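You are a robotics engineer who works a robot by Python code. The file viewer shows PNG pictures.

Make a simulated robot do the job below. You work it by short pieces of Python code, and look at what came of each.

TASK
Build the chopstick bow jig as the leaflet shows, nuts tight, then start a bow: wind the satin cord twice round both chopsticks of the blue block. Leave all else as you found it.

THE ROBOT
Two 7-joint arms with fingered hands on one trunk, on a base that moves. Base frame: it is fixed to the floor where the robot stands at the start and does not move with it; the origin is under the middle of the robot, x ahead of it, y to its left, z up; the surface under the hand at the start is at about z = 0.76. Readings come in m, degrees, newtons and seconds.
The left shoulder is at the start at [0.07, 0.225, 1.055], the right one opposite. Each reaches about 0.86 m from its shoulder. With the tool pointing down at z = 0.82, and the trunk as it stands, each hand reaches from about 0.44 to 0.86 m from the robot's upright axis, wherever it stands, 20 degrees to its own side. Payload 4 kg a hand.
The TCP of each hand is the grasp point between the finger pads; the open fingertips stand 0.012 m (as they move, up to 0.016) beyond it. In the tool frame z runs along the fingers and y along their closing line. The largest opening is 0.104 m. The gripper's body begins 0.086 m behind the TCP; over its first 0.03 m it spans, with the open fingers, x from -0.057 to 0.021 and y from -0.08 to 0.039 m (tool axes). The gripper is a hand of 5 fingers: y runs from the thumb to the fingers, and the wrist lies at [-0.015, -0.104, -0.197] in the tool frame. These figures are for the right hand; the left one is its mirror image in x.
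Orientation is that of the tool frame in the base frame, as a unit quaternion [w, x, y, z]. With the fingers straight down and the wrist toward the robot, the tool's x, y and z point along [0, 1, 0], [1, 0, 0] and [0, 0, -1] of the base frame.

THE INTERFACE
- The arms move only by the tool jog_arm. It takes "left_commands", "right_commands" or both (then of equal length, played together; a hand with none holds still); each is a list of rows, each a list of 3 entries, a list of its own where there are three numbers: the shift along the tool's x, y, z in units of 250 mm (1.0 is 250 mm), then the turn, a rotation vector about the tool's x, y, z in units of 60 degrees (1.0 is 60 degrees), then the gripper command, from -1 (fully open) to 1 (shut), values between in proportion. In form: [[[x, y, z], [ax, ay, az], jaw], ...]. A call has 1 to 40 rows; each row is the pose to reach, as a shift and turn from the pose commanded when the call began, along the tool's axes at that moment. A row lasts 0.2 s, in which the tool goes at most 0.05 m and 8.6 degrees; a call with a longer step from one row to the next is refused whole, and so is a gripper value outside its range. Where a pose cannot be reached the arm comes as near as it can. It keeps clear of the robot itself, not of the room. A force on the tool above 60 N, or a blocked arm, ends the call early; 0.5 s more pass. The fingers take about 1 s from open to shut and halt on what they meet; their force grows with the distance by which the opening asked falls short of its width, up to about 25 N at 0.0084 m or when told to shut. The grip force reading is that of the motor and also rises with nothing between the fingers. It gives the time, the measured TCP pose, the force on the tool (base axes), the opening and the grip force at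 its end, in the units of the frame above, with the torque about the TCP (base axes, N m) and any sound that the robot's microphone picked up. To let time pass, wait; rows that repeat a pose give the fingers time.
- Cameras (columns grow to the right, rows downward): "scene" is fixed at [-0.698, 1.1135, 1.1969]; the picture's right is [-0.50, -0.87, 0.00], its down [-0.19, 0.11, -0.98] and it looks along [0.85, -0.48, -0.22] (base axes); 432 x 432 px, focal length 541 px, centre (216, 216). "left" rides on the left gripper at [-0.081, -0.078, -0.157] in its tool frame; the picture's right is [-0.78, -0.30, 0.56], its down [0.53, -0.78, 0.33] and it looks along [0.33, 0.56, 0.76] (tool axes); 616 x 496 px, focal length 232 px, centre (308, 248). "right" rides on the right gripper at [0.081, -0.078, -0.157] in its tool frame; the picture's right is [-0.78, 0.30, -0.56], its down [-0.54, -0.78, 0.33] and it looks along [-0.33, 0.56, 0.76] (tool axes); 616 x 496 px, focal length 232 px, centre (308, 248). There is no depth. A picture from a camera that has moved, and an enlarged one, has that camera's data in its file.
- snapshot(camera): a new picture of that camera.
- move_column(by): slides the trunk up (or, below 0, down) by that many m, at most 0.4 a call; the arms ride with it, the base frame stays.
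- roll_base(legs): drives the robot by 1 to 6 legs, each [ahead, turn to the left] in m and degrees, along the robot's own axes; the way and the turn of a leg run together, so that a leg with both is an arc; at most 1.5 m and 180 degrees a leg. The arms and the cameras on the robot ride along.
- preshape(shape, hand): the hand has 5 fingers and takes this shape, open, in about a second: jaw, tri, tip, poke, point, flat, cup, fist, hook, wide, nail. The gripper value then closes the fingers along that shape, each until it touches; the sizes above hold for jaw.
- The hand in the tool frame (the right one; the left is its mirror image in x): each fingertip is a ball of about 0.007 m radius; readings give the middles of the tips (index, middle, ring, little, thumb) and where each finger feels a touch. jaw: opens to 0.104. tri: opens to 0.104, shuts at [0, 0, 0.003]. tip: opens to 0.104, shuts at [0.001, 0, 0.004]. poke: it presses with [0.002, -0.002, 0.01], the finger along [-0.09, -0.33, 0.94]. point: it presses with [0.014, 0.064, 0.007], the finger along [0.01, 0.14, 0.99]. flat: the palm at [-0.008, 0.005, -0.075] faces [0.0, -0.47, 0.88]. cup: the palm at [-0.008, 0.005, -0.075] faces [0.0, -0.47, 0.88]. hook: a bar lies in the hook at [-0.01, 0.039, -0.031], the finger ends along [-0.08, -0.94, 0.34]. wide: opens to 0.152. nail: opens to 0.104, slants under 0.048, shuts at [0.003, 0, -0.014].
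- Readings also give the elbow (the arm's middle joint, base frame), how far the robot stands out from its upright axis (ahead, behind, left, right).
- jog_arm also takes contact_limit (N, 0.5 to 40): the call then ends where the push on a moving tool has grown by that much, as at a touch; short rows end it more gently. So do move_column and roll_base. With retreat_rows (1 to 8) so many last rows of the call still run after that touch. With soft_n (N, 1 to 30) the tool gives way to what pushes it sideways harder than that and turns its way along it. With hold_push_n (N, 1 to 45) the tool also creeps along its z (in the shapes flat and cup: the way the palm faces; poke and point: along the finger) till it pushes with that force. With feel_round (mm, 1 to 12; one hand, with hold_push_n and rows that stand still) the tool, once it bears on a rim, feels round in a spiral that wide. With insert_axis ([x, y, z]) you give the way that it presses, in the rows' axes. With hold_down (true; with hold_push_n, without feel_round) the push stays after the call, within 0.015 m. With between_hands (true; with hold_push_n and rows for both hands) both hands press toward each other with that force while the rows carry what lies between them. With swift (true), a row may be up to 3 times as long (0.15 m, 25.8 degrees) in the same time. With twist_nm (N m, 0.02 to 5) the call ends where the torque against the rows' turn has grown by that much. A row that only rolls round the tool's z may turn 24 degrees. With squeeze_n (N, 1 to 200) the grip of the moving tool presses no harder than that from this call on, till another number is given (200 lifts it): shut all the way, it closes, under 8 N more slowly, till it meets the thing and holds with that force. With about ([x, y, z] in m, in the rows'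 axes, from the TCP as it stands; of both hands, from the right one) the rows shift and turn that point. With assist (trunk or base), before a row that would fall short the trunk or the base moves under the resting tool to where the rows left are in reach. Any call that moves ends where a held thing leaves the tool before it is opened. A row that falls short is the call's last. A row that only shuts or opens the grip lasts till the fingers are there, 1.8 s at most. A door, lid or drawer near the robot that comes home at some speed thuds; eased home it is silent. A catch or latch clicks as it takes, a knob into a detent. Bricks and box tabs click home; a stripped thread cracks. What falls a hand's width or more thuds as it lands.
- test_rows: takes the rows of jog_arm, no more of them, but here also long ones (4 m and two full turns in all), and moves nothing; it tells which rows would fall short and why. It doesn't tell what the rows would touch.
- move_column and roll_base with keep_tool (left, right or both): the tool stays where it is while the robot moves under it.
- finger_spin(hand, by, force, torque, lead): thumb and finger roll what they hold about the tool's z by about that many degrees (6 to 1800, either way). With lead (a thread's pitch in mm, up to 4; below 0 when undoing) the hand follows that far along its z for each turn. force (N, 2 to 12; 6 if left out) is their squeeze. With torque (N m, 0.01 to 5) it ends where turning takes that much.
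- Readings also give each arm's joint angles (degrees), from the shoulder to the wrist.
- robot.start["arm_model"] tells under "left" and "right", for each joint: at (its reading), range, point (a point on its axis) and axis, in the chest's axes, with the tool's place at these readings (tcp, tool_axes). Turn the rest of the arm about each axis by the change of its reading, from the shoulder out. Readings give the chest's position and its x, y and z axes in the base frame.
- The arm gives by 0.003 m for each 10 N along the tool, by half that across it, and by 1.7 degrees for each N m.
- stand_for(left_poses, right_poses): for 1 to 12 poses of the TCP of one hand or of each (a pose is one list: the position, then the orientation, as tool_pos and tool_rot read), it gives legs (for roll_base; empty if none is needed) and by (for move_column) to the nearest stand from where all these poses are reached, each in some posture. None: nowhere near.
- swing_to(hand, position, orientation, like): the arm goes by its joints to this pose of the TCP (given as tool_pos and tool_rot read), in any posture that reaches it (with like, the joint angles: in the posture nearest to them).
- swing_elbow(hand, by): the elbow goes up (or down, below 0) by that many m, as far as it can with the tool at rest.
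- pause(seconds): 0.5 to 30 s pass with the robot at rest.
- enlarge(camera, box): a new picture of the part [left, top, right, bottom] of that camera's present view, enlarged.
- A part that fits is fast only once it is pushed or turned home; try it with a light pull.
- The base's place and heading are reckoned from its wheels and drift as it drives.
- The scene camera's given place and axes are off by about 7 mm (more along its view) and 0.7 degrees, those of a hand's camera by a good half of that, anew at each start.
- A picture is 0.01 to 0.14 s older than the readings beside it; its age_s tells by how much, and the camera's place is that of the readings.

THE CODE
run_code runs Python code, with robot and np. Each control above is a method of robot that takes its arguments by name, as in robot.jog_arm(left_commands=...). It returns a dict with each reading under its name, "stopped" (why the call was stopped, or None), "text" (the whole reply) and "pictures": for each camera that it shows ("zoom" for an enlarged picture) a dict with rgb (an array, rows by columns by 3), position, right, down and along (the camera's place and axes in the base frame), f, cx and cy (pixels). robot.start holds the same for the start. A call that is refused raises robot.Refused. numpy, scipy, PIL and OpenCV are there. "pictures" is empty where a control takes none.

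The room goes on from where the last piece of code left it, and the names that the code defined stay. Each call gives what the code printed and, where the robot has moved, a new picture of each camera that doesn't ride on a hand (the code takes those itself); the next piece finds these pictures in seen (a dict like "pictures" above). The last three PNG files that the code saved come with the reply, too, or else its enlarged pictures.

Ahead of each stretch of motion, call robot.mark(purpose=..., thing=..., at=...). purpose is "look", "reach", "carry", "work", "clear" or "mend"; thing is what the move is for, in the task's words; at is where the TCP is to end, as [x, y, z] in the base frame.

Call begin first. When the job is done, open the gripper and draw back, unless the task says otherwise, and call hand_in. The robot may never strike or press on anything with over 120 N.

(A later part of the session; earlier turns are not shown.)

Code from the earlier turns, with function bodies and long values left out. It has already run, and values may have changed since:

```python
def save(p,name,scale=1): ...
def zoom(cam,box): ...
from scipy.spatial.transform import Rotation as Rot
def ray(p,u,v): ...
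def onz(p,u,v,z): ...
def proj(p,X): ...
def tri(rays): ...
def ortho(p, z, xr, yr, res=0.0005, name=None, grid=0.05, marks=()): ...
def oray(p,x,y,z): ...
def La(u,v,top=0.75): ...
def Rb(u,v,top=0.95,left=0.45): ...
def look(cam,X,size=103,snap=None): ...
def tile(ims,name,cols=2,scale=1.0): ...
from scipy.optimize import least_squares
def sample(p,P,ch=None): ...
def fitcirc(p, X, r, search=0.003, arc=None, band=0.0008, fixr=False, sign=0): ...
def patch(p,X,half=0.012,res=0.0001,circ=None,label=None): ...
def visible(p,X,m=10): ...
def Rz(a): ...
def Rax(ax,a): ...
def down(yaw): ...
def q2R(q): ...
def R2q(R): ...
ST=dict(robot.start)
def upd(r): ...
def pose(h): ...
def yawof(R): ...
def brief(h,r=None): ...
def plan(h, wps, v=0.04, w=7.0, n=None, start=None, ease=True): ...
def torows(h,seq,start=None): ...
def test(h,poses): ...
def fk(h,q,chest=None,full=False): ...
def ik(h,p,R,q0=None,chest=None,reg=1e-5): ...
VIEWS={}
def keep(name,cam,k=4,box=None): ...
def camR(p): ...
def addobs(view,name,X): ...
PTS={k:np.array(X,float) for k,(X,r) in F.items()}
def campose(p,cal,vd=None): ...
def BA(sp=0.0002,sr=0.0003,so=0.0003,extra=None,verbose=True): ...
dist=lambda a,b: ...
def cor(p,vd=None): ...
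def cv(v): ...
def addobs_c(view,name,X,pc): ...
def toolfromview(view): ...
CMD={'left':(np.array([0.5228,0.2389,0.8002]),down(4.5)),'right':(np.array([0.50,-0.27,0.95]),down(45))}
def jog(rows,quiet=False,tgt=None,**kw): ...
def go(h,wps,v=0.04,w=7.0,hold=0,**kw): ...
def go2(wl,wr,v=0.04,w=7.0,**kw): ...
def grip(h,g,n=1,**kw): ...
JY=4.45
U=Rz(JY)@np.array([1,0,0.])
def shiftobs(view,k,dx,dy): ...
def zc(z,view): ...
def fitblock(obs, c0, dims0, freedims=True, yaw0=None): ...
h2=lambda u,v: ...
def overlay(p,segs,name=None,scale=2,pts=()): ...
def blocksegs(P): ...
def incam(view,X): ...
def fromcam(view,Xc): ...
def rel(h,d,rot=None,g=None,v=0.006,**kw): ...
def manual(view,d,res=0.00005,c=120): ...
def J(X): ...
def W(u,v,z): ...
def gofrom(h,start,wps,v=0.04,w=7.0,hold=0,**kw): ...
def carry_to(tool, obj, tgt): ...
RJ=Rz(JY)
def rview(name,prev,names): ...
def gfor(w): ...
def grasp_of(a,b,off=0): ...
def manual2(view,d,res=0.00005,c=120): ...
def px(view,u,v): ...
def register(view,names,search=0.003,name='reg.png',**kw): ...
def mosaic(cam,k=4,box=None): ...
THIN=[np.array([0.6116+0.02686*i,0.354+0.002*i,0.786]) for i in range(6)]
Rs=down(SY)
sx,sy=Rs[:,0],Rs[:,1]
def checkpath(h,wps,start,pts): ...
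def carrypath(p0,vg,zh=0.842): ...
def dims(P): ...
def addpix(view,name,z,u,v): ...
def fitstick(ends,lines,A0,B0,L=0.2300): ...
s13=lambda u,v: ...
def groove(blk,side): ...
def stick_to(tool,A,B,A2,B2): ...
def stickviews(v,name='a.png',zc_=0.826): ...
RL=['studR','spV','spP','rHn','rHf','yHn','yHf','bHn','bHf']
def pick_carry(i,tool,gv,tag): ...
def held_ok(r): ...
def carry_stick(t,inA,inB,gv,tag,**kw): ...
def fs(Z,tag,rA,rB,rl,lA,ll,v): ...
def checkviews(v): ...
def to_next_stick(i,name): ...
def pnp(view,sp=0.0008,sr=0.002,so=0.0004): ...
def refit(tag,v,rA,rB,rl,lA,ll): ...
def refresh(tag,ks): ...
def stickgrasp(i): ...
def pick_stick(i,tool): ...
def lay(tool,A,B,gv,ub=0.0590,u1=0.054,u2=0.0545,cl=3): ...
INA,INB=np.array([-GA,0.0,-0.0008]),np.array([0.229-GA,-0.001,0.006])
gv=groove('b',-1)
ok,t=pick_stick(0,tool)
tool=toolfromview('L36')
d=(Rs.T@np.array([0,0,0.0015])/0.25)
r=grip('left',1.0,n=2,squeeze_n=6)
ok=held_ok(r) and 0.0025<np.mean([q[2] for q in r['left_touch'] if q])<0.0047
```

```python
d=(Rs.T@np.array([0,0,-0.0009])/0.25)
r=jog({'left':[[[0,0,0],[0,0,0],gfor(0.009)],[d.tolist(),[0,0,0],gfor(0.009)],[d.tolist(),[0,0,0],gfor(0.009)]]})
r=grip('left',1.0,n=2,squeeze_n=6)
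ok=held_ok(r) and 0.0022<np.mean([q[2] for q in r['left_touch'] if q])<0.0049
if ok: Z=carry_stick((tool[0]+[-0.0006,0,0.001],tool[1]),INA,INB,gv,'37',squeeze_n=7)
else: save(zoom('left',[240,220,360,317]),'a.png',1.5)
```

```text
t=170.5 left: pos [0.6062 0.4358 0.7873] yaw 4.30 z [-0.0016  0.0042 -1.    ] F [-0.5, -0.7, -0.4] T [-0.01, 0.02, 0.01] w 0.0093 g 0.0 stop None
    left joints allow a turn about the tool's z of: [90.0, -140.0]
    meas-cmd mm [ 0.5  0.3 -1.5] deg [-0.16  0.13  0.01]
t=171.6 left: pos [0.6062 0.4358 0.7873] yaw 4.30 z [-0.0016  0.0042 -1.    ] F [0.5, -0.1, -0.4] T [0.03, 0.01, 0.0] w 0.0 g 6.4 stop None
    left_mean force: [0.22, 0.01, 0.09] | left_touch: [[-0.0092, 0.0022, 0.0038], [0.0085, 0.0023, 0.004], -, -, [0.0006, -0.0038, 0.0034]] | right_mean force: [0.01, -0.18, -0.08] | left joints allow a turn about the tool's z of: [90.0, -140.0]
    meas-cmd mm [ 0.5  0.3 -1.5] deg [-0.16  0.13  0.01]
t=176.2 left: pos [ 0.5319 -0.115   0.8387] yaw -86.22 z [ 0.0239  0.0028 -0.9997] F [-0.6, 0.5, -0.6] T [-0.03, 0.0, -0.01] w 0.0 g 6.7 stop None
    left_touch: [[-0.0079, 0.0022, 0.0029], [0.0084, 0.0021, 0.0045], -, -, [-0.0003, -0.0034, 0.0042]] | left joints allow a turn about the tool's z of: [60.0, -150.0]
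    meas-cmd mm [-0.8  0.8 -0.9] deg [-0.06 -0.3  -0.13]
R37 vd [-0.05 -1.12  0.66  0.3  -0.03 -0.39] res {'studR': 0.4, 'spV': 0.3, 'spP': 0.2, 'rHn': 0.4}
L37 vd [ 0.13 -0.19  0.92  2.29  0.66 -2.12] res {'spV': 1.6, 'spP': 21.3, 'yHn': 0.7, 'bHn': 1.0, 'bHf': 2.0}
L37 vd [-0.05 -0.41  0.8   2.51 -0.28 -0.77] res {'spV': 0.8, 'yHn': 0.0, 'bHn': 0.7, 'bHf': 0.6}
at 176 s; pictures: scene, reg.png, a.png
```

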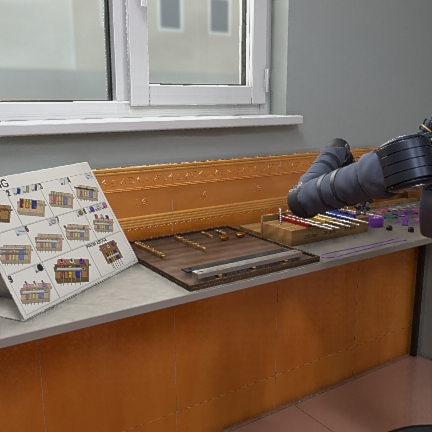

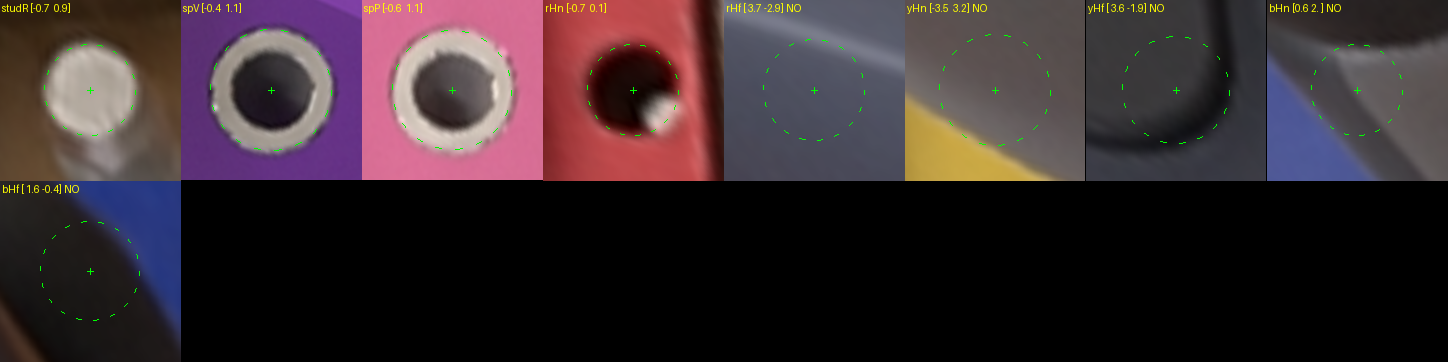

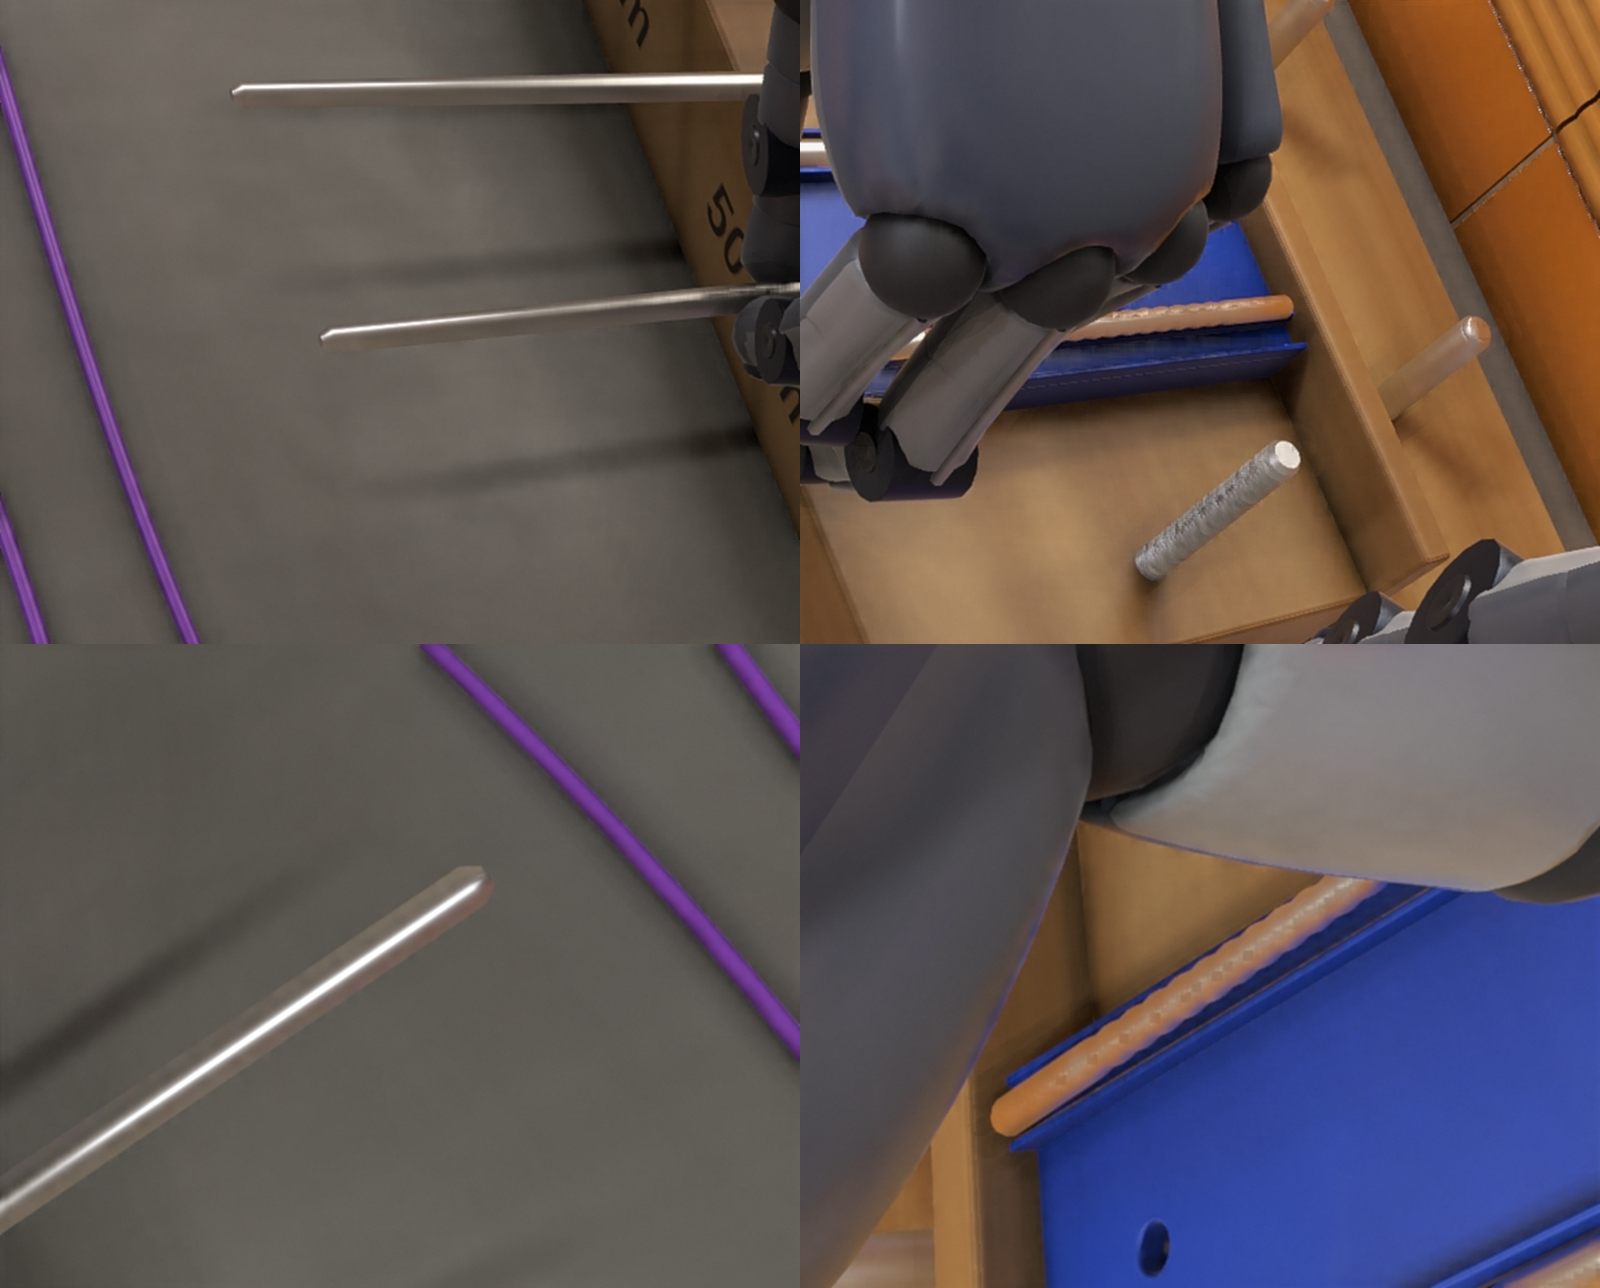

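```python
tool,A,B=fs(Z,'37',(318,340),(493,306),[(310,326)],(490,234),[(230,458),(530,255)],-0.103)
print(gv(-0.074),gv(0.06))
def lay(tool,A,B,gv,ub=0.0590,u1=0.054,u2=0.0555,cl=3):
    L=np.linalg.norm(A-B)
    def at(u,zb,za): return stick_to(tool,A,B,W(u-L,gv(u-L),za),W(u,gv(u),zb))
    a=at(u1,0.8315,0.838); b=at(u2,0.8252,0.832); c=at(ub,0.8245,0.8295)
    return gofrom('left',tool,[(*a,None,0.0015),(*b,None,0.0025),(*c,None,0.002)],w=0.6,hold=1,contact_limit=cl)
r=lay(tool,A,B,gv)
checkviews(-0.103)
```

```text
thin [-0.1747 -0.1035  0.8399] thick [ 0.0549 -0.101   0.8328] len 0.2298 res [ 1.6  0.1  0.9 -0.3 -0.2  0.7  1.  -0.3  0.2  0.4]
in hand [-0.0805  0.0017 -0.0022] [ 0.1489 -0.0037  0.0103]
-0.10303221594483258 -0.10371429639754287
t=178.3 left: pos [ 0.536  -0.1156  0.8281] yaw -87.02 z [ 0.0219  0.0026 -0.9998] F [-0.2, 0.1, 0.5] T [0.0, 0.02, 0.01] w 0.0 g 6.5 stop None
    left_touch: [[-0.0081, 0.0033, 0.0029], [0.0088, 0.0016, 0.0037], -, -, [-0.0002, -0.0025, 0.0041]] | left joints allow a turn about the tool's z of: [60.0, -150.0]
    meas-cmd mm [-0.6  0.2 -1.9] deg [-0.07  0.35 -0.02]
at 178 s; pictures: scene, a.png
```

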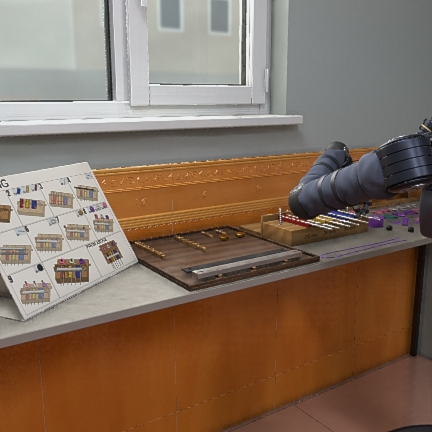

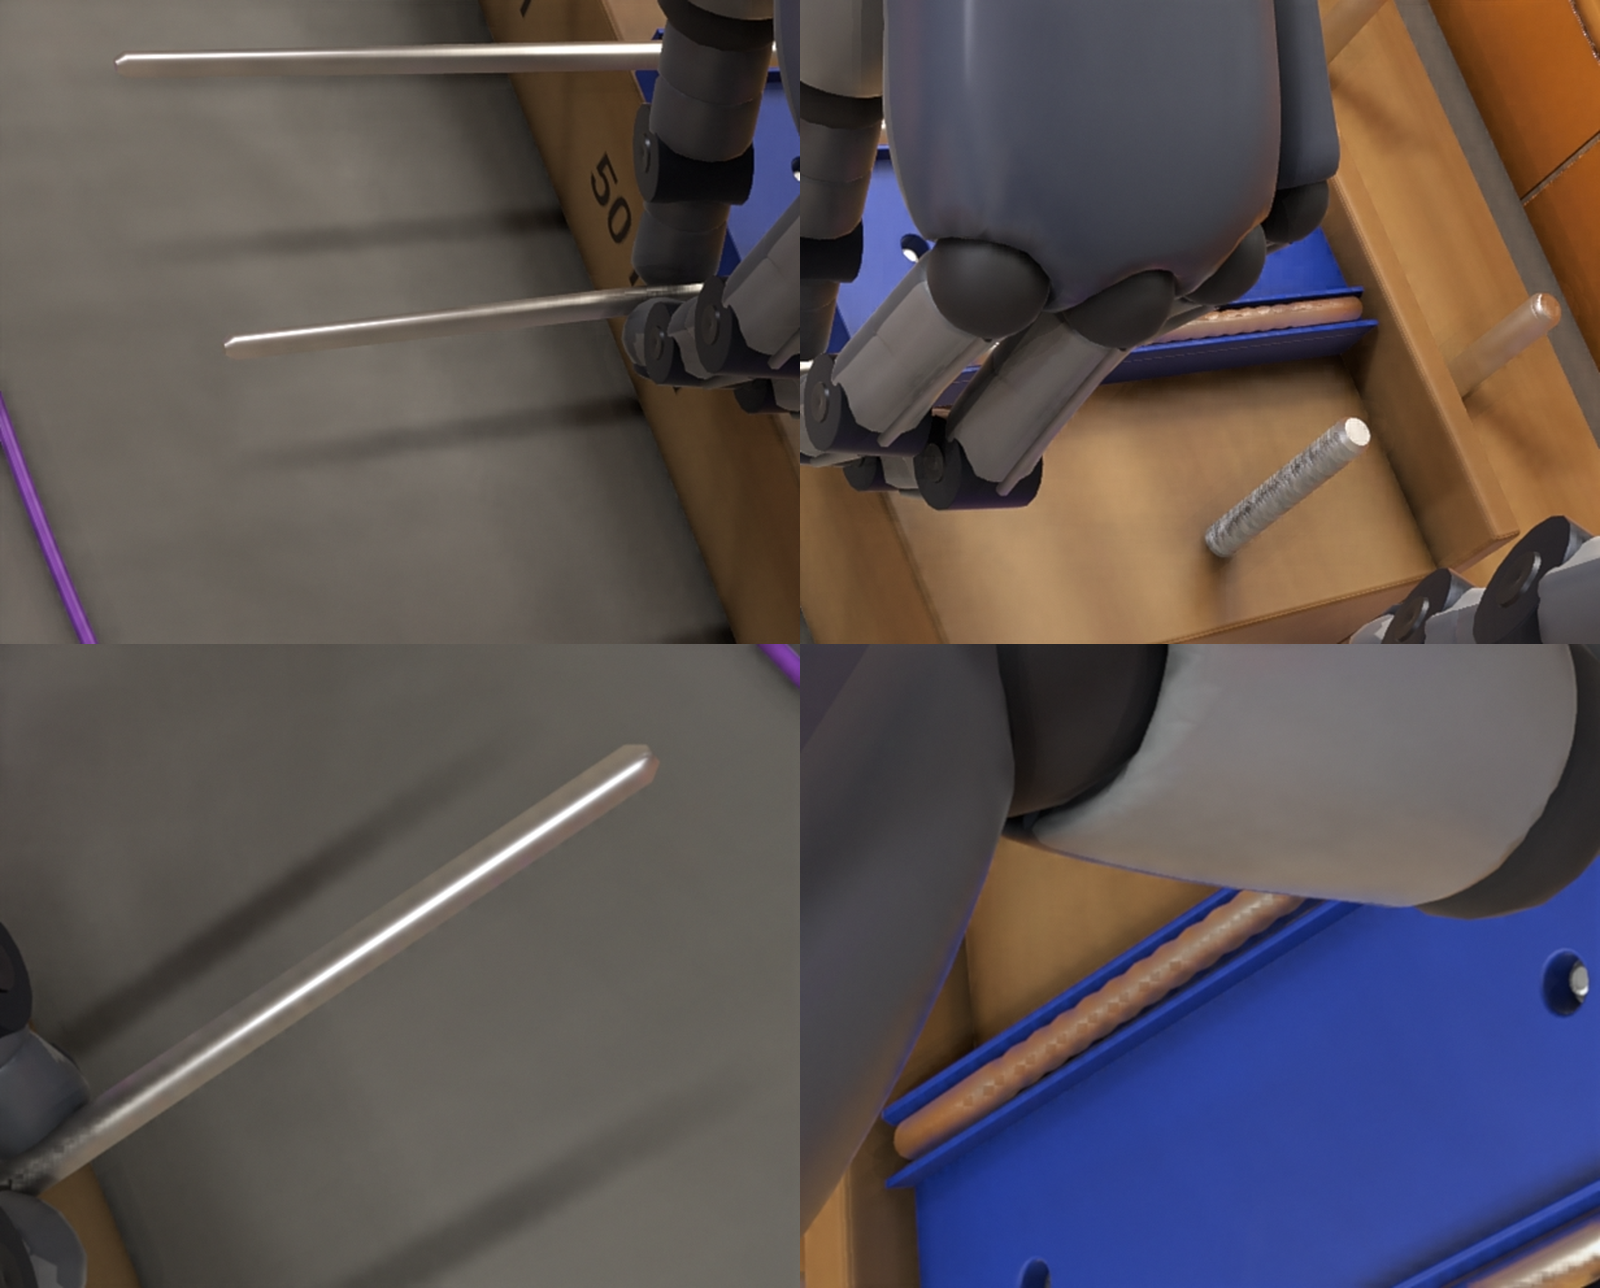

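```python
p0,R0_=pose('left'); j0=J(p0)
robot.mark(purpose='clear',thing='chopstick',at=(p0+[0,0,0.04]).tolist())
grip('left',gfor(0.0105),quiet=True)
gr_,yr=grasp_of('rubL','rubR',0.027); Rr=down(yr); tg=gr_+Rr[:,1]*0.0018; tg[2]=0.7835; print(tg,yr)
robot.mark(purpose='reach',thing='rubber strip',at=tg.tolist())
r=gofrom('left',(p0,R0_),[(p0+[-0.002,0,0.022],None,None,0.016),(W(j0[0]-0.015,j0[1]+0.06,0.885),down(-72)),([0.47,0.24,0.885],down(-15),gfor(0.034)),([tg[0],tg[1],0.84],Rr),([tg[0],tg[1],0.808],None,None,0.02)],hold=1)
keep('L38','left'); register('L38',['rubR','rubL','barR','barL','nutR','nutL','studL'])
tool=toolfromview('L38'); print(tool[0],ST['left_fingertips'])
ortho(cv('L38'),0.7824,(0.37,0.50),(0.21,0.45),0.0002,'a.png',grid=0.01,marks=[tg]+[tool[0]+tool[1]@np.array(ST['left_fingertips'][i]) for i in(0,1,4)])
save(look('right',W(-0.05,-0.01,0.826),260),'b.png',2.2)
```

```text
[0.4595 0.3612 0.7835] 4.361965936135055
t=184.0 left: pos [0.4585 0.3601 0.8088] yaw 3.97 z [ 0.0058 -0.0026 -1.    ] F [-0.5, -0.3, -0.3] T [0.0, -0.01, -0.01] w 0.0357 g 0.1 stop None
    left joints allow a turn about the tool's z of: [210.0, -120.0]
    meas-cmd mm [-1.6 -0.9 -1.2] deg [-0.22  0.02 -0.41]
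L38 vd [-0.83  0.11  1.    0.53  0.2   0.46] res {'rubR': 0.5, 'rubL': 0.6, 'barR': 0.6, 'barL': 0.2, 'nutR': 0.4, 'nutL': 0.4}
[0.4589 0.3602 0.8113] [[-0.009, 0.0241, 0.0039], [0.0085, 0.0234, 0.0034], [0.0251, -0.007, -0.0557], [0.0364, -0.0083, -0.0627], [0.0, -0.0252, 0.0037]]
at 184 s; pictures: scene, reg.png, a.png, b.png
```

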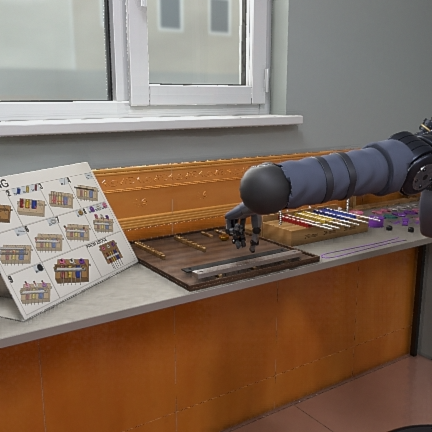

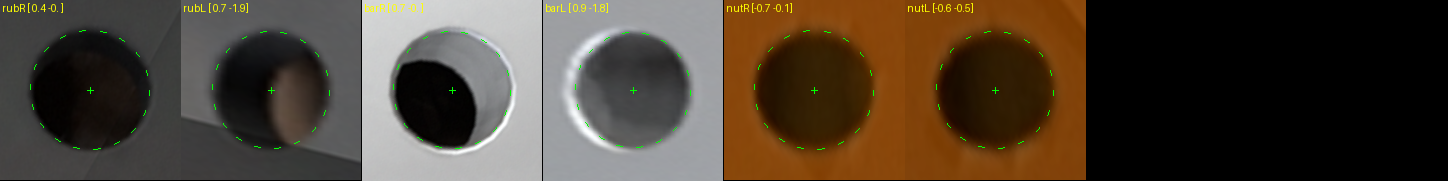

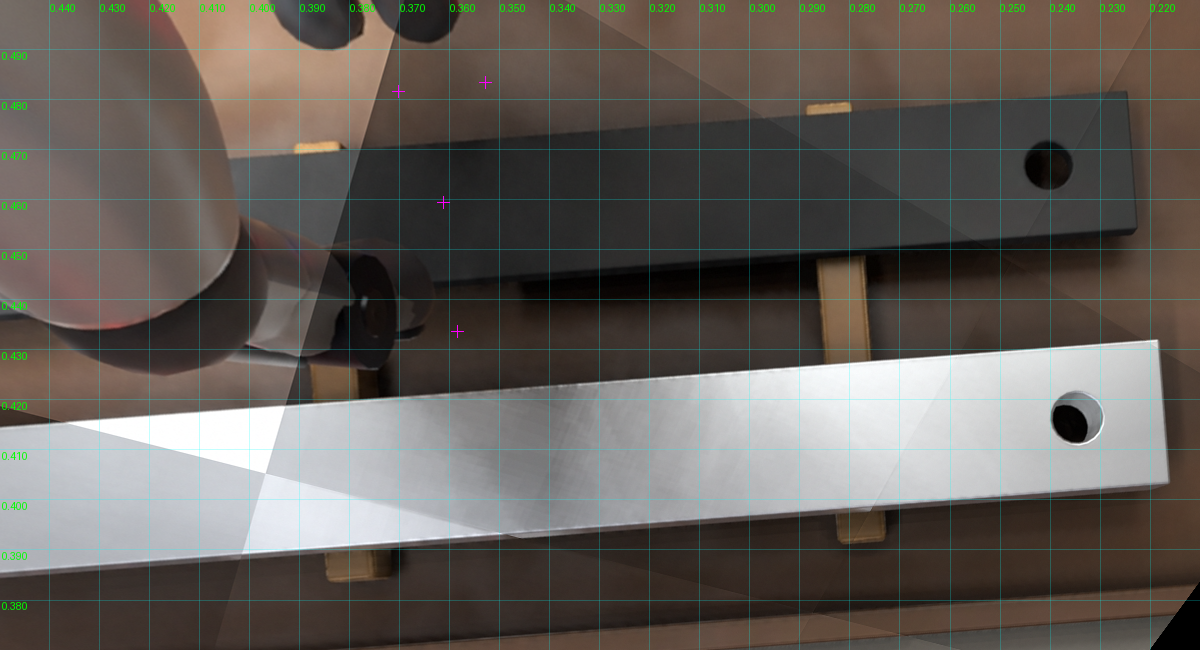

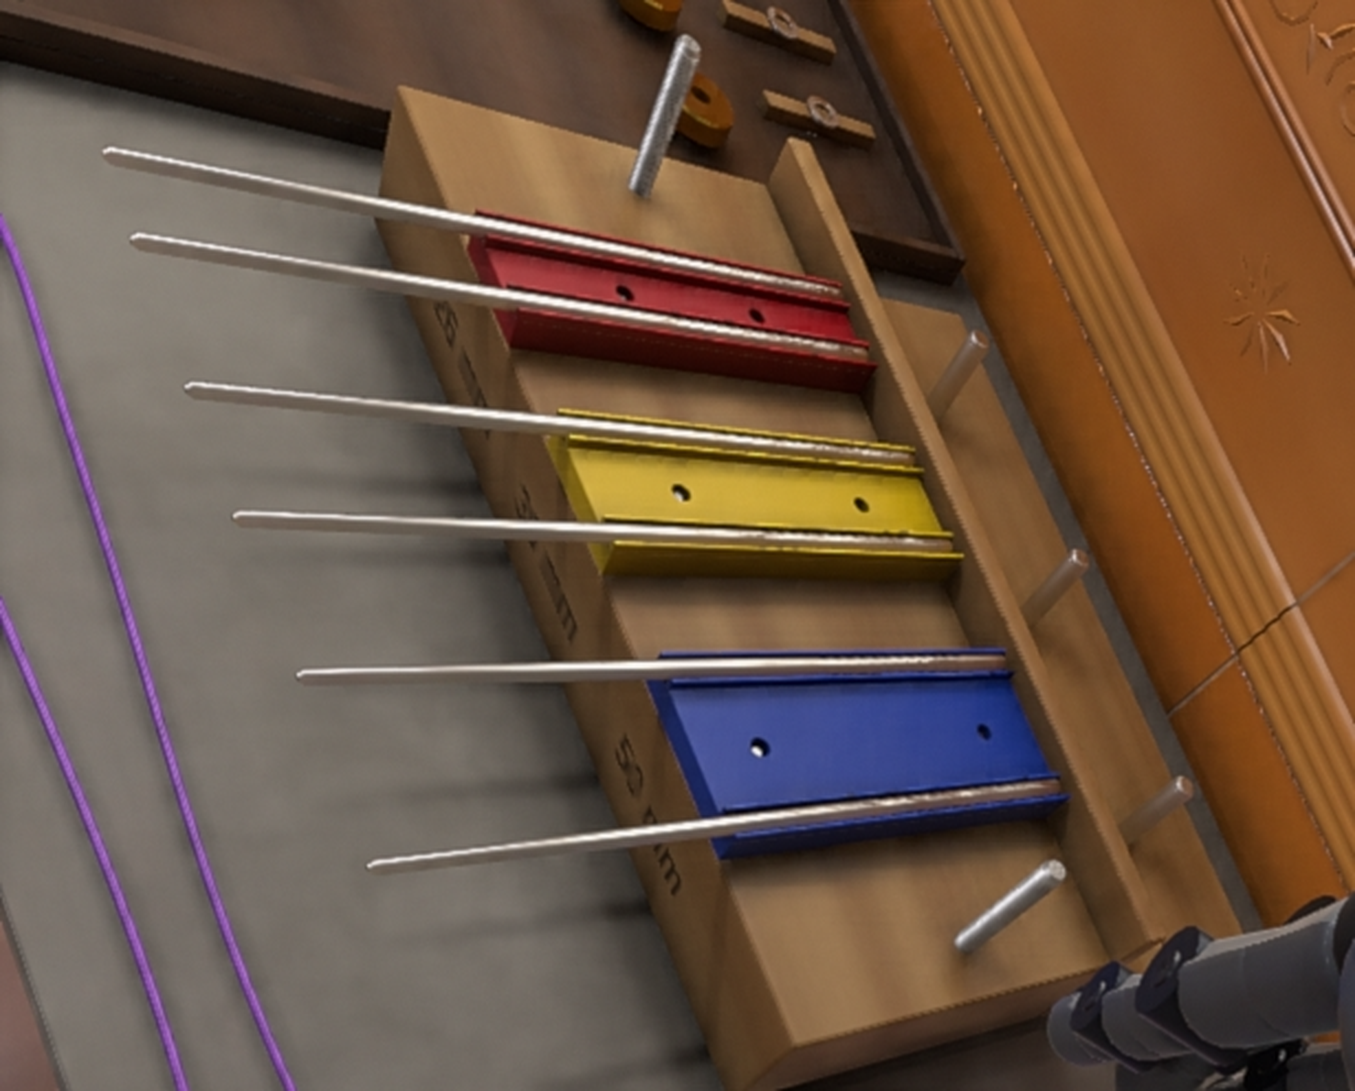

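```python
tg[2]=0.7826; tg=tg-Rr[:,1]*0.0006
r=gofrom('left',tool,[(tg+[0,0,0.014],Rr,None,0.007),(tg,Rr,None,0.005)],contact_limit=3)
r=grip('left',1.0,n=2,squeeze_n=7)
print(ST['left_fingertips'])
keep('L39','left'); register('L39',['barR','barL','nutR','nutL','washR'])
pc=cv('L39'); HR=[]
for k in('rubR','rubL'):
    C,rr,e=fitcirc(pc,PTS[k],0.0048,search=0.003); print(k,C-PTS[k],rr,e); HR.append(C)
save(zoom('left',[240,220,400,349]),'a.png',1.5)
```

```text
t=185.7 left: pos [0.4615 0.3618 0.7794] yaw 4.62 z [-0.0029  0.0027 -1.    ] F [-0.9, 0.2, 0.2] T [0.02, 0.0, 0.02] w 0.0357 g 0.0 stop None
    left joints allow a turn about the tool's z of: [210.0, -120.0]
    meas-cmd mm [ 1.3 -0.2 -1.9] deg [ 0.04  0.16 -0.05]
t=187.0 left: pos [0.4614 0.3617 0.7796] yaw 4.62 z [-0.0029  0.0027 -1.    ] F [-0.8, 0.1, 0.5] T [0.01, 0.02, -0.02] w 0.0243 g 6.7 stop None
    left_mean force: [-0.37, -0.03, 0.01] | left_touch: [[-0.008, 0.013, 0.0035], [0.0103, 0.0124, 0.004], -, -, [-0.0003, -0.0153, 0.0032]] | right_mean force: [0.03, 0.11, 0.27] | left joints allow a turn about the tool's z of: [210.0, -120.0]
    meas-cmd mm [ 1.2 -0.3 -1.7] deg [ 0.04  0.16 -0.05]
[[-0.0075, 0.018, 0.004], [0.0087, 0.018, 0.0039], [0.0246, -0.0065, -0.0587], [0.0357, -0.0079, -0.0655], [-0.0004, -0.0209, 0.0039]]
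L39 vd [ 0.21 -0.39 -0.02  0.06  0.29  0.62] res {'barR': 0.5, 'barL': 0.7, 'nutR': 0.3, 'nutL': 0.2, 'washR': 0.4}
rubR [0.0047 0.0006 0.    ] 0.004821442929735036 4.5322225285126285e-05
rubL [ 0.0017 -0.0036  0.    ] 0.004905191053187723 0.0002110535902187815
at 187 s; pictures: scene, reg.png, a.png
```

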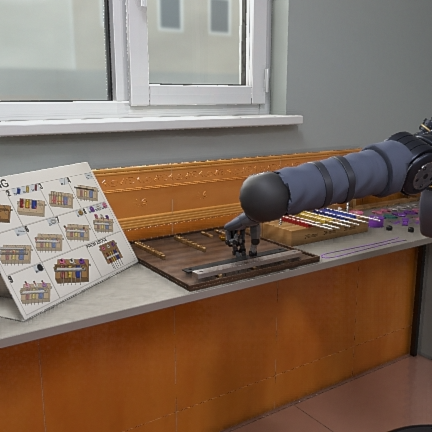

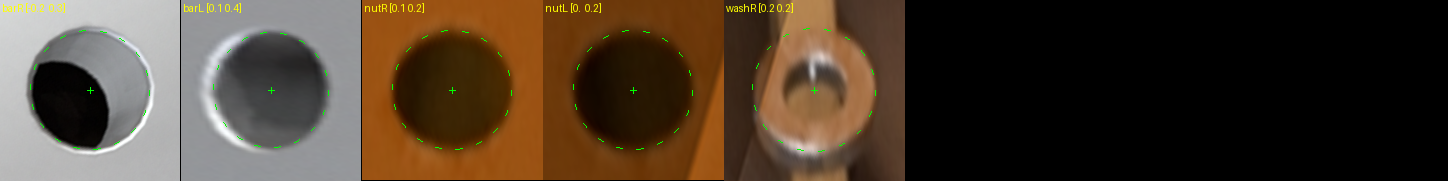

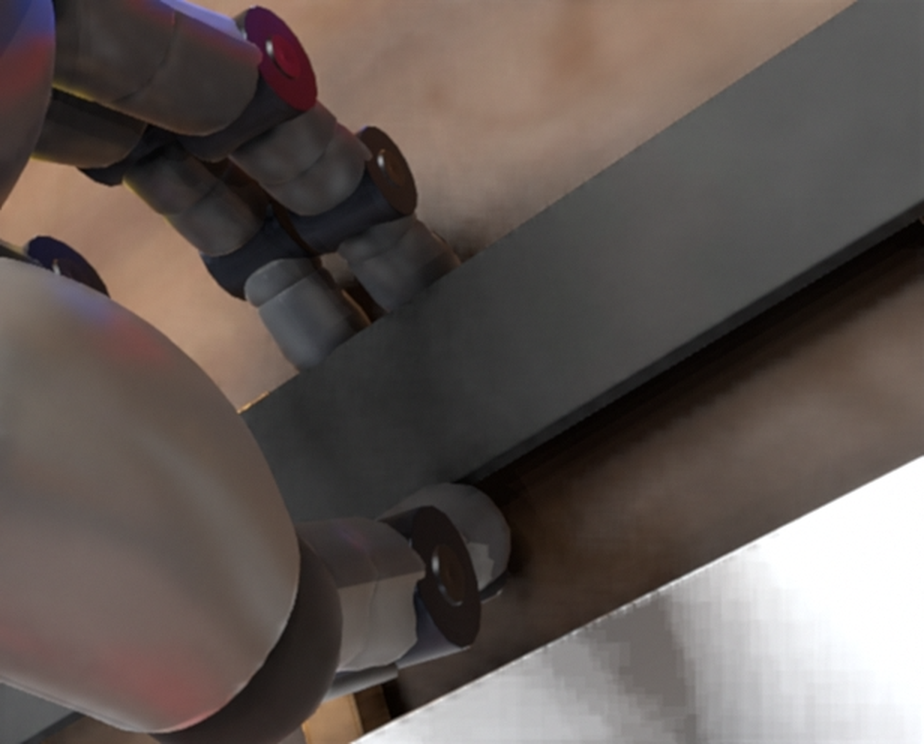

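```python
tool=toolfromview('L39'); print(tool[0])
e=W(0.0012,-0.0007-0.027,0.883)
robot.mark(purpose='carry',thing='rubber strip',at=[e[0],e[1],0.833])
Rj=down(JY)
r=gofrom('left',tool,[(tool[0]+[0,0,0.025],None,None,0.012),([0.50,0.33,0.89],None),([0.60,0.04,0.905],Rj),(e,Rj,None,0.015)],hold=1,squeeze_n=12)
def barviews(tag,z):
    rview('R'+tag,'',RL+['studL'])
    keep('L'+tag,'left'); register('L'+tag,['studR','studL','spV','spP','rHn','yHn','yHf','bHn','bHf','nutR','nutL'],name='c.png')
    ims=[]
    for v in('R'+tag,'L'+tag):
        for k in('studL','studR'):
            ims.append(patch(cv(v),np.array([*PTS[k][:2],z]),0.025,0.0001,label=v+k))
    tile(ims,'a.png',2)
barviews('40',0.8825)
save(VIEWS['R40'],'b.png',0.5)
```

```text
[0.4606 0.3614 0.7813]
t=191.2 left: pos [ 0.6213 -0.0332  0.8837] yaw 4.62 z [ 0.0029 -0.0027 -1.    ] F [0.0, -0.2, 0.5] T [-0.01, -0.03, 0.0] w 0.0226 g 12.0 stop None
    left_touch: [[-0.0078, 0.0129, 0.0045], [0.009, 0.0141, 0.0047], -, -, [0.0011, -0.0152, 0.0032]] | left joints allow a turn about the tool's z of: [120.0, -70.0]
    meas-cmd mm [-0.9 -1.5  0.2] deg [-0.14 -0.03  0.04]
R40 vd [-0.03 -1.01  0.47  0.32  0.01 -0.39] res {'studR': 0.8, 'spV': 0.3, 'spP': 0.2, 'rHn': 0.4, 'rHf': 0.6, 'yHn': 0.3, 'yHf': 0.3, 'bHn': 0.7, 'bHf': 0.2}
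L40 vd [ 0.77  1.09  1.56 -3.4   0.88 -1.62] res {'studL': 23.3, 'spP': 1.2, 'rHn': 4.2, 'yHn': 1.5, 'bHn': 1.3}
L40 vd [ 0.21  0.22  1.68 -0.16 -1.49 -1.02] res {'spP': 0.3, 'rHn': 0.4, 'yHn': 0.3, 'bHn': 0.2}
at 191 s; pictures: scene, c.png, a.png, b.png
```

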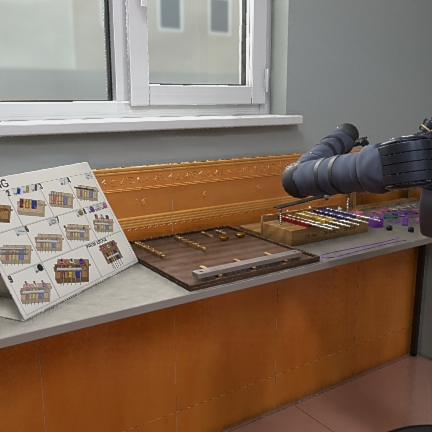

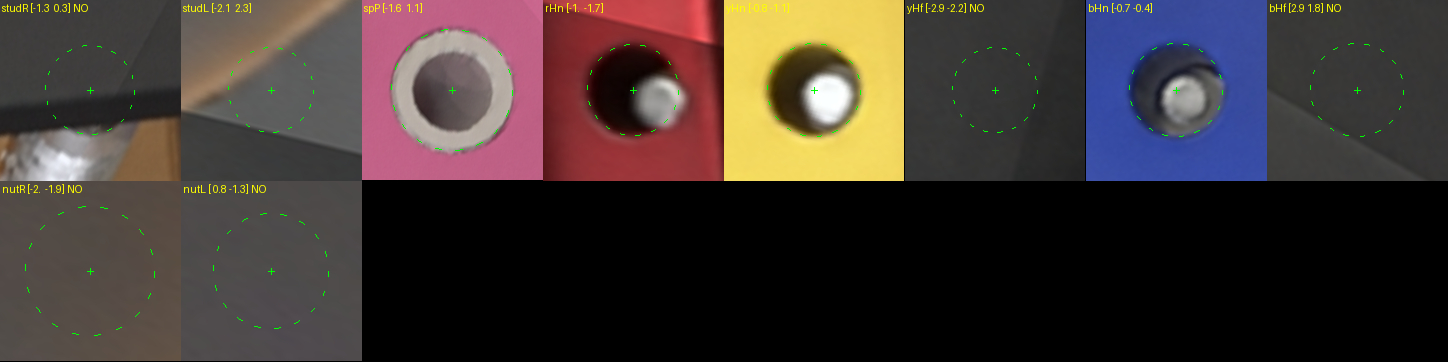

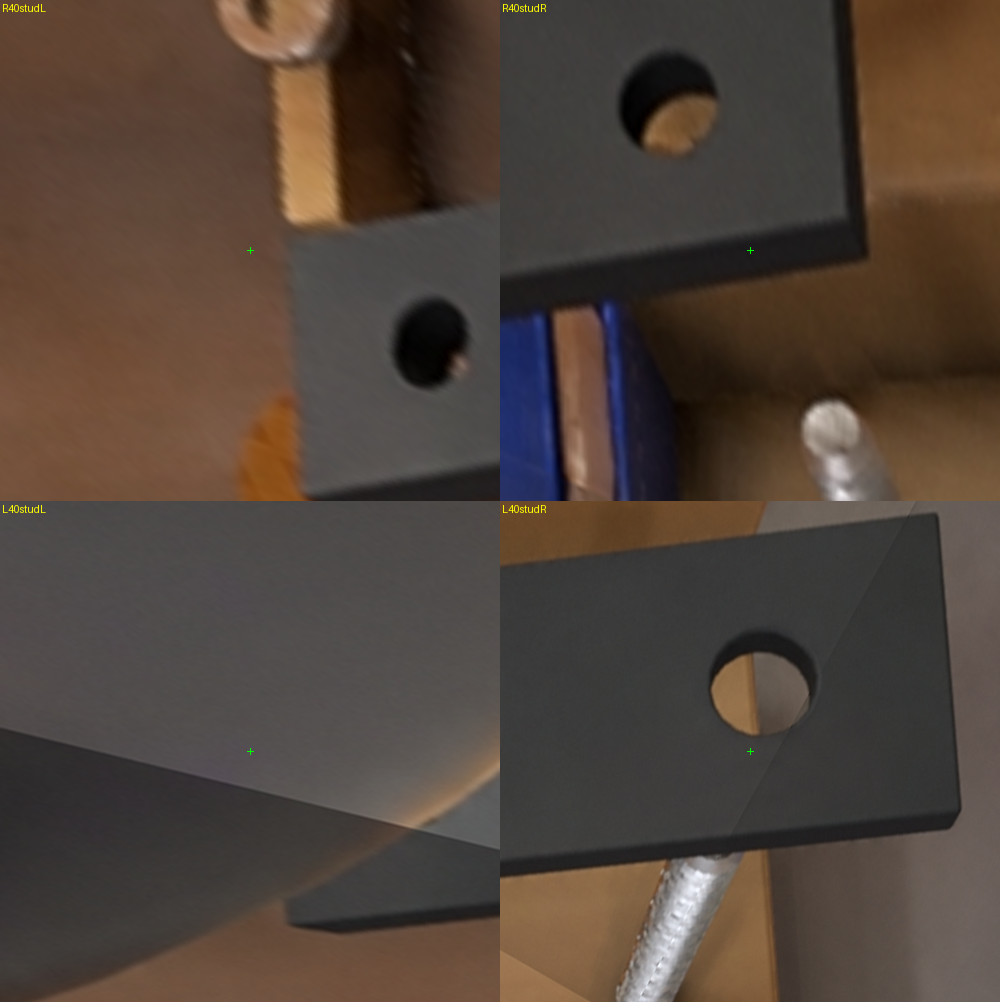

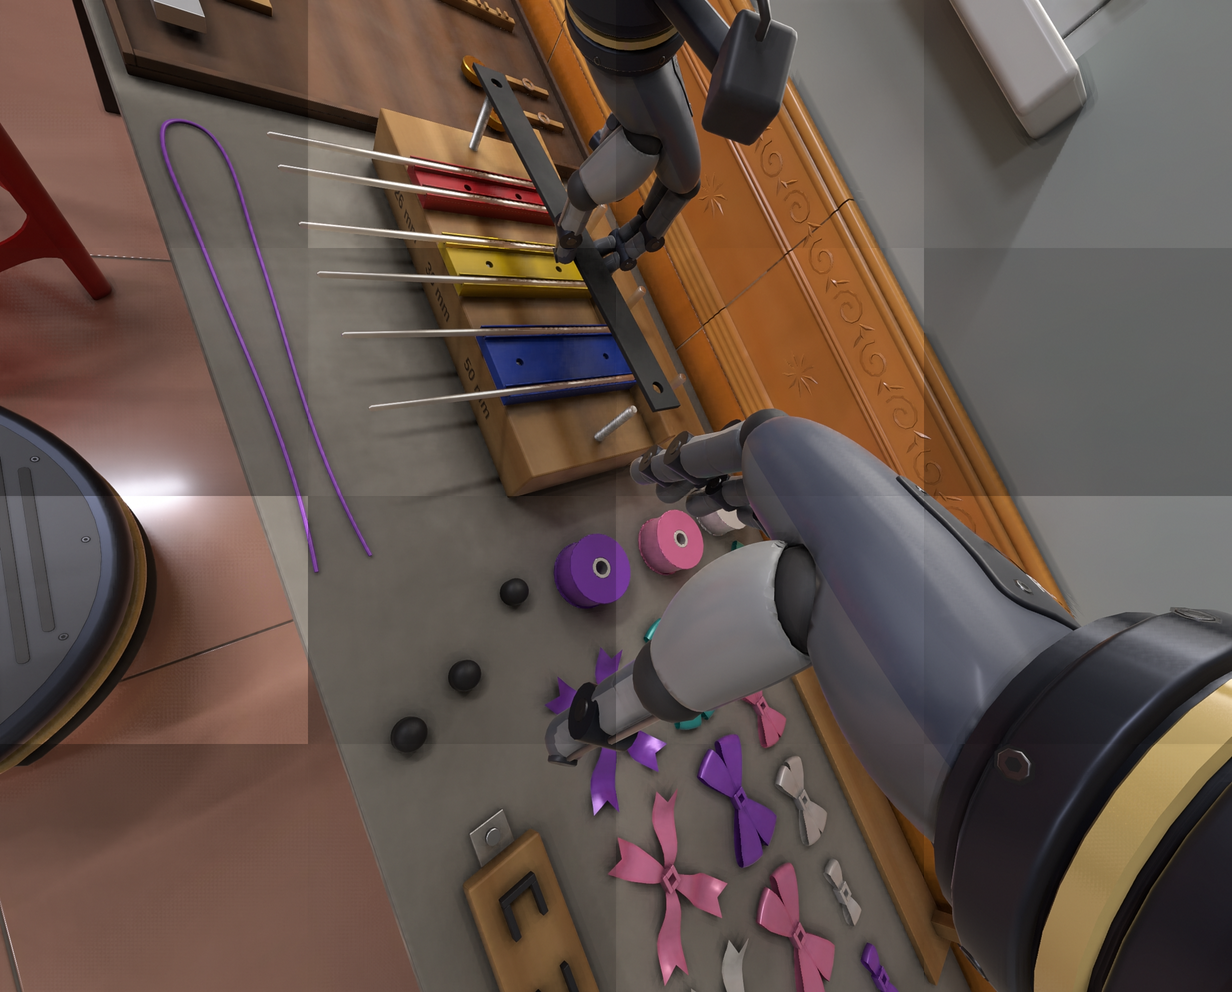

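```python
def fitbar(obs,z,tag):
    # obs: (cam,stud,(a,b),spec) spec=(s_along_v, s_along_u, 'h' or 'c')
    def pt(spec,x):
        sv,su,kind=spec; loc=np.array([0,sv*0.148,0]) if kind=='h' else np.array([su*x[7],sv*x[6],0])
        return x[:3]+RJ@Rot.from_rotvec(x[3:6]).as_matrix()@loc
    rays=[]
    for cam,k,(a,b),spec in obs:
        X=np.array([*PTS[k][:2],z])+np.array([-(b-250)*1e-4,-(a-250)*1e-4,0]); pc=cv(cam+tag); rays.append((oray(pc,*X),spec))
    def f(x):
        res=[]
        for (o,d),spec in rays:
            q=pt(spec,x)-o; res+=list(np.cross(q,d)/np.linalg.norm(q)/0.0007)
        return np.r_[res,(x[6]-0.164)/0.002,(x[7]-0.014)/0.0005,x[3:6]/0.1]
    s=least_squares(f,np.r_[W(0,0,z),0,0,0,0.164,0.014],x_scale=0.001,loss='soft_l1',f_scale=2); x=s.x
    print('rot',np.round(np.degrees(x[3:6]),2),'dims',x[6:],'res',np.round(np.linalg.norm(s.fun[:3*len(obs)].reshape(-1,3),axis=1),1))
    for k,sv in(('studL',1),('studR',-1)): print(k,np.round((J(pt((sv,0,'h'),x))-J(PTS[k]))*1000,2))
    return (x[:3],RJ@Rot.from_rotvec(x[3:6]).as_matrix())
obj=fitbar([('R','studL',(431,342),(1,0,'h')),('R','studR',(168,103),(-1,0,'h')),('R','studR',(347,217),(-1,-1,'c')),('R','studL',(307,497),(1,-1,'c')),('R','studL',(287,237),(1,1,'c')),
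('L','studR',(264,182),(-1,0,'h')),('L','studR',(461,307),(-1,-1,'c')),('L','studR',(438,12),(-1,1,'c')),('L','studL',(289,424),(1,-1,'c'))],0.8825,'40')
tool=toolfromview('L40'); print(J(tool[0]))
```

```text
rot [-4.6   0.51 -0.25] dims [0.1646 0.0136] res [0.9 0.3 0.3 0.3 1.1 0.8 0.6 0.3 1.2]
studL [0.81 0.51 6.75]
studR [ 0.02  1.45 30.52]
[ 0.0019 -0.0273  0.8844]
at 191 s; pictures: none, as the robot has not moved
```

```python
SL,SR=J(PTS['studL']),J(PTS['studR']); SYAW=np.degrees(np.arctan2(-(SL[0]-SR[0]),SL[1]-SR[1]))
def barpose(zl,zr):
    t=np.degrees(np.arcsin((zl-zr)/0.296)); c=(SL+SR)/2
    return W(c[0],c[1],(zl+zr)/2),RJ@Rz(SYAW)@Rax([1,0,0],t)
zs=0.8648
wps=[(*carry_to(tool,obj,barpose(zs+0.0055,zs+0.028)),None,0.002),(*carry_to(tool,obj,barpose(zs-0.003,zs+0.015)),None,0.004),(*carry_to(tool,obj,barpose(zs-0.005,zs+0.006)),None,0.004),(*carry_to(tool,obj,barpose(zs-0.009,zs-0.004)),None,0.003)]
r=gofrom('left',tool,wps,w=1.0,contact_limit=3)
tile([look('right',PTS['studL'],103),look('right',PTS['studR'],103),look('left',PTS['studR'],140),look('scene',PTS['studL'],40)],'a.png',2,1.2)
```

```text
t=193.6 left: pos [ 0.622  -0.0325  0.8559] yaw 4.53 z [ 0.0048  0.0582 -0.9983] F [0.5, 0.6, -1.2] T [-0.03, 0.01, 0.01] w 0.021 g 11.7 stop None
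    left_touch: [[-0.0086, 0.0134, 0.0041], [0.0092, 0.0138, 0.0041], -, -, [-0.0001, -0.0153, 0.0034]] | left joints allow a turn about the tool's z of: [120.0, -70.0]
    meas-cmd mm [ 0.1  0.2 -0.8] deg [-0.31  0.09 -0.21]
at 194 s; pictures: scene, a.png
```

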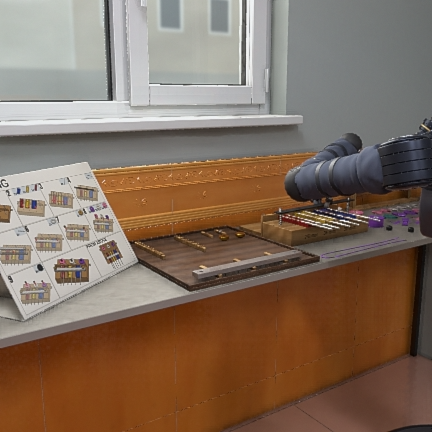

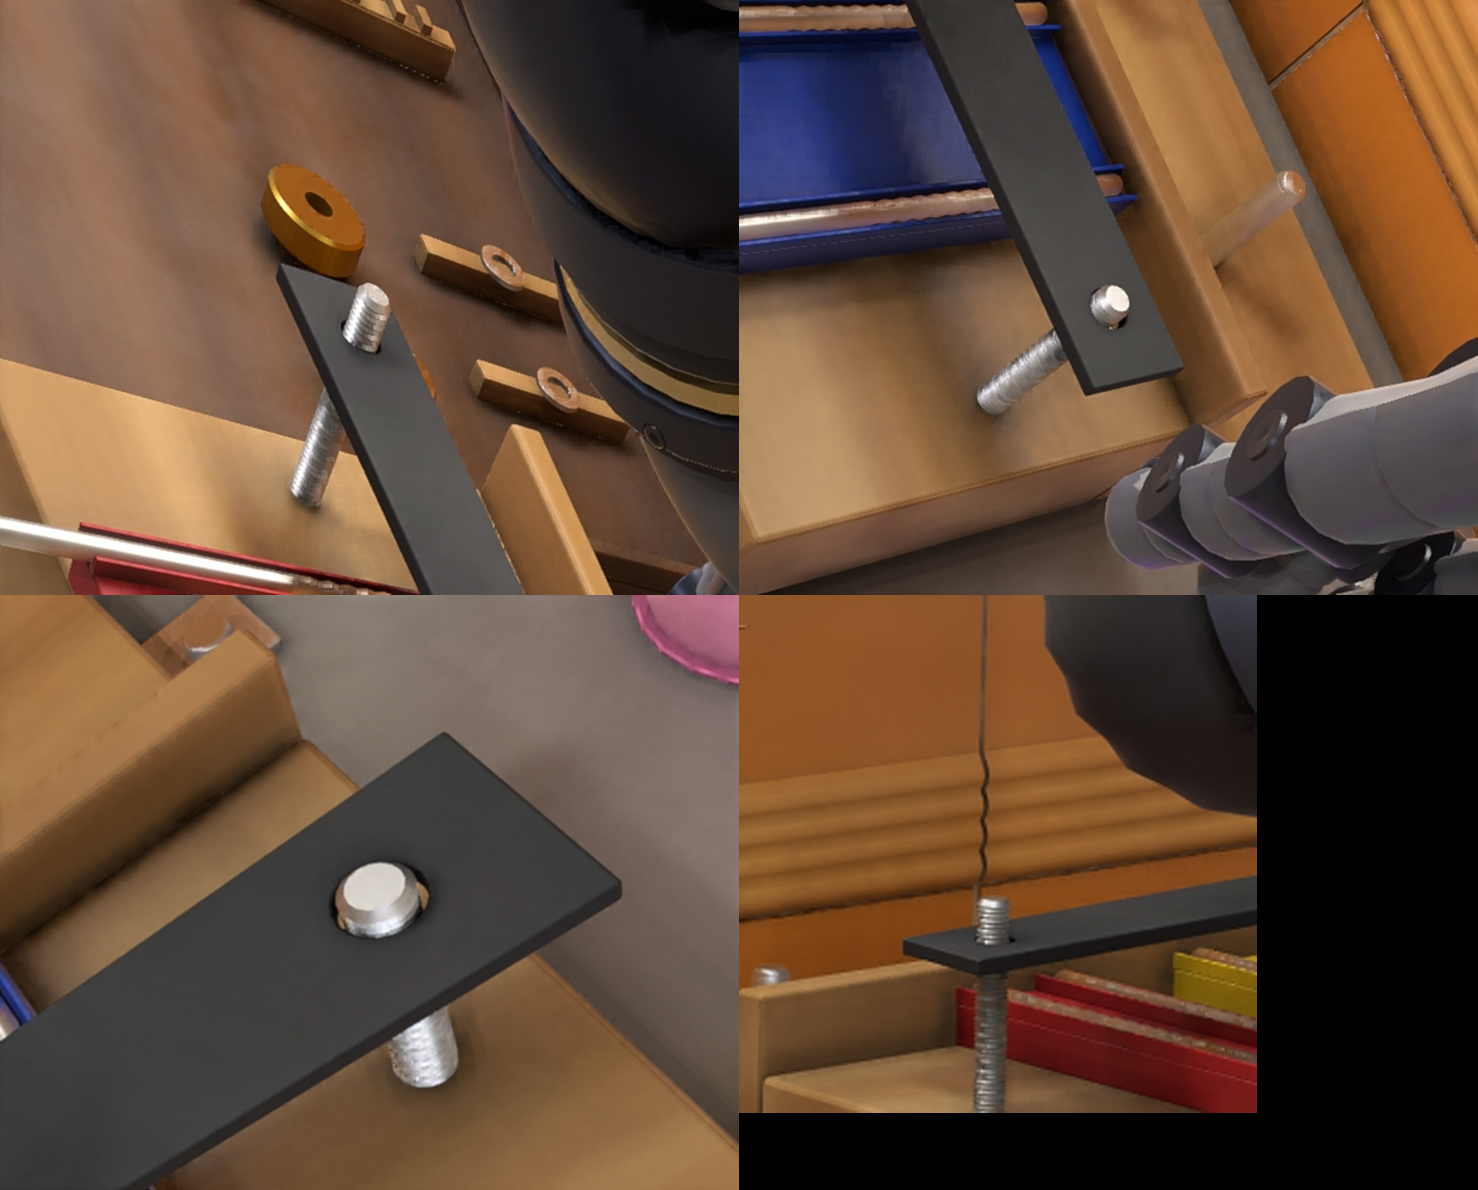

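```python
p,R=CMD['left']
r=go('left',[(p+[0,0,-0.018],Rax(U,1.2)@R,None,0.005),(p+[0,0,-0.027],None,None,0.003)],contact_limit=3)
print(J(pose('left')[0]))
tile([look('right',W(0,0.12,0.835),103),look('right',W(0,-0.11,0.835),103),look('left',W(0,-0.08,0.835),200),look('scene',W(0,0.1,0.835),45)],'a.png',2,1.2)
```

```text
t=195.4 left: pos [ 0.6208 -0.0328  0.8297] yaw 4.36 z [ 0.004   0.0808 -0.9967] F [0.4, -0.3, 2.4] T [-0.01, 0.0, -0.01] w 0.0218 g 11.4 stop None
    left_touch: [[-0.0091, 0.0126, 0.0045], [0.0084, 0.013, 0.0043], -, -, [0.0008, -0.0148, 0.0023]] | left joints allow a turn about the tool's z of: [120.0, -60.0]
    meas-cmd mm [-1.1 -0.1 -0. ] deg [-0.21  0.06 -0.36]
[ 0.0001 -0.0277  0.8297]
at 196 s; pictures: scene, a.png
```

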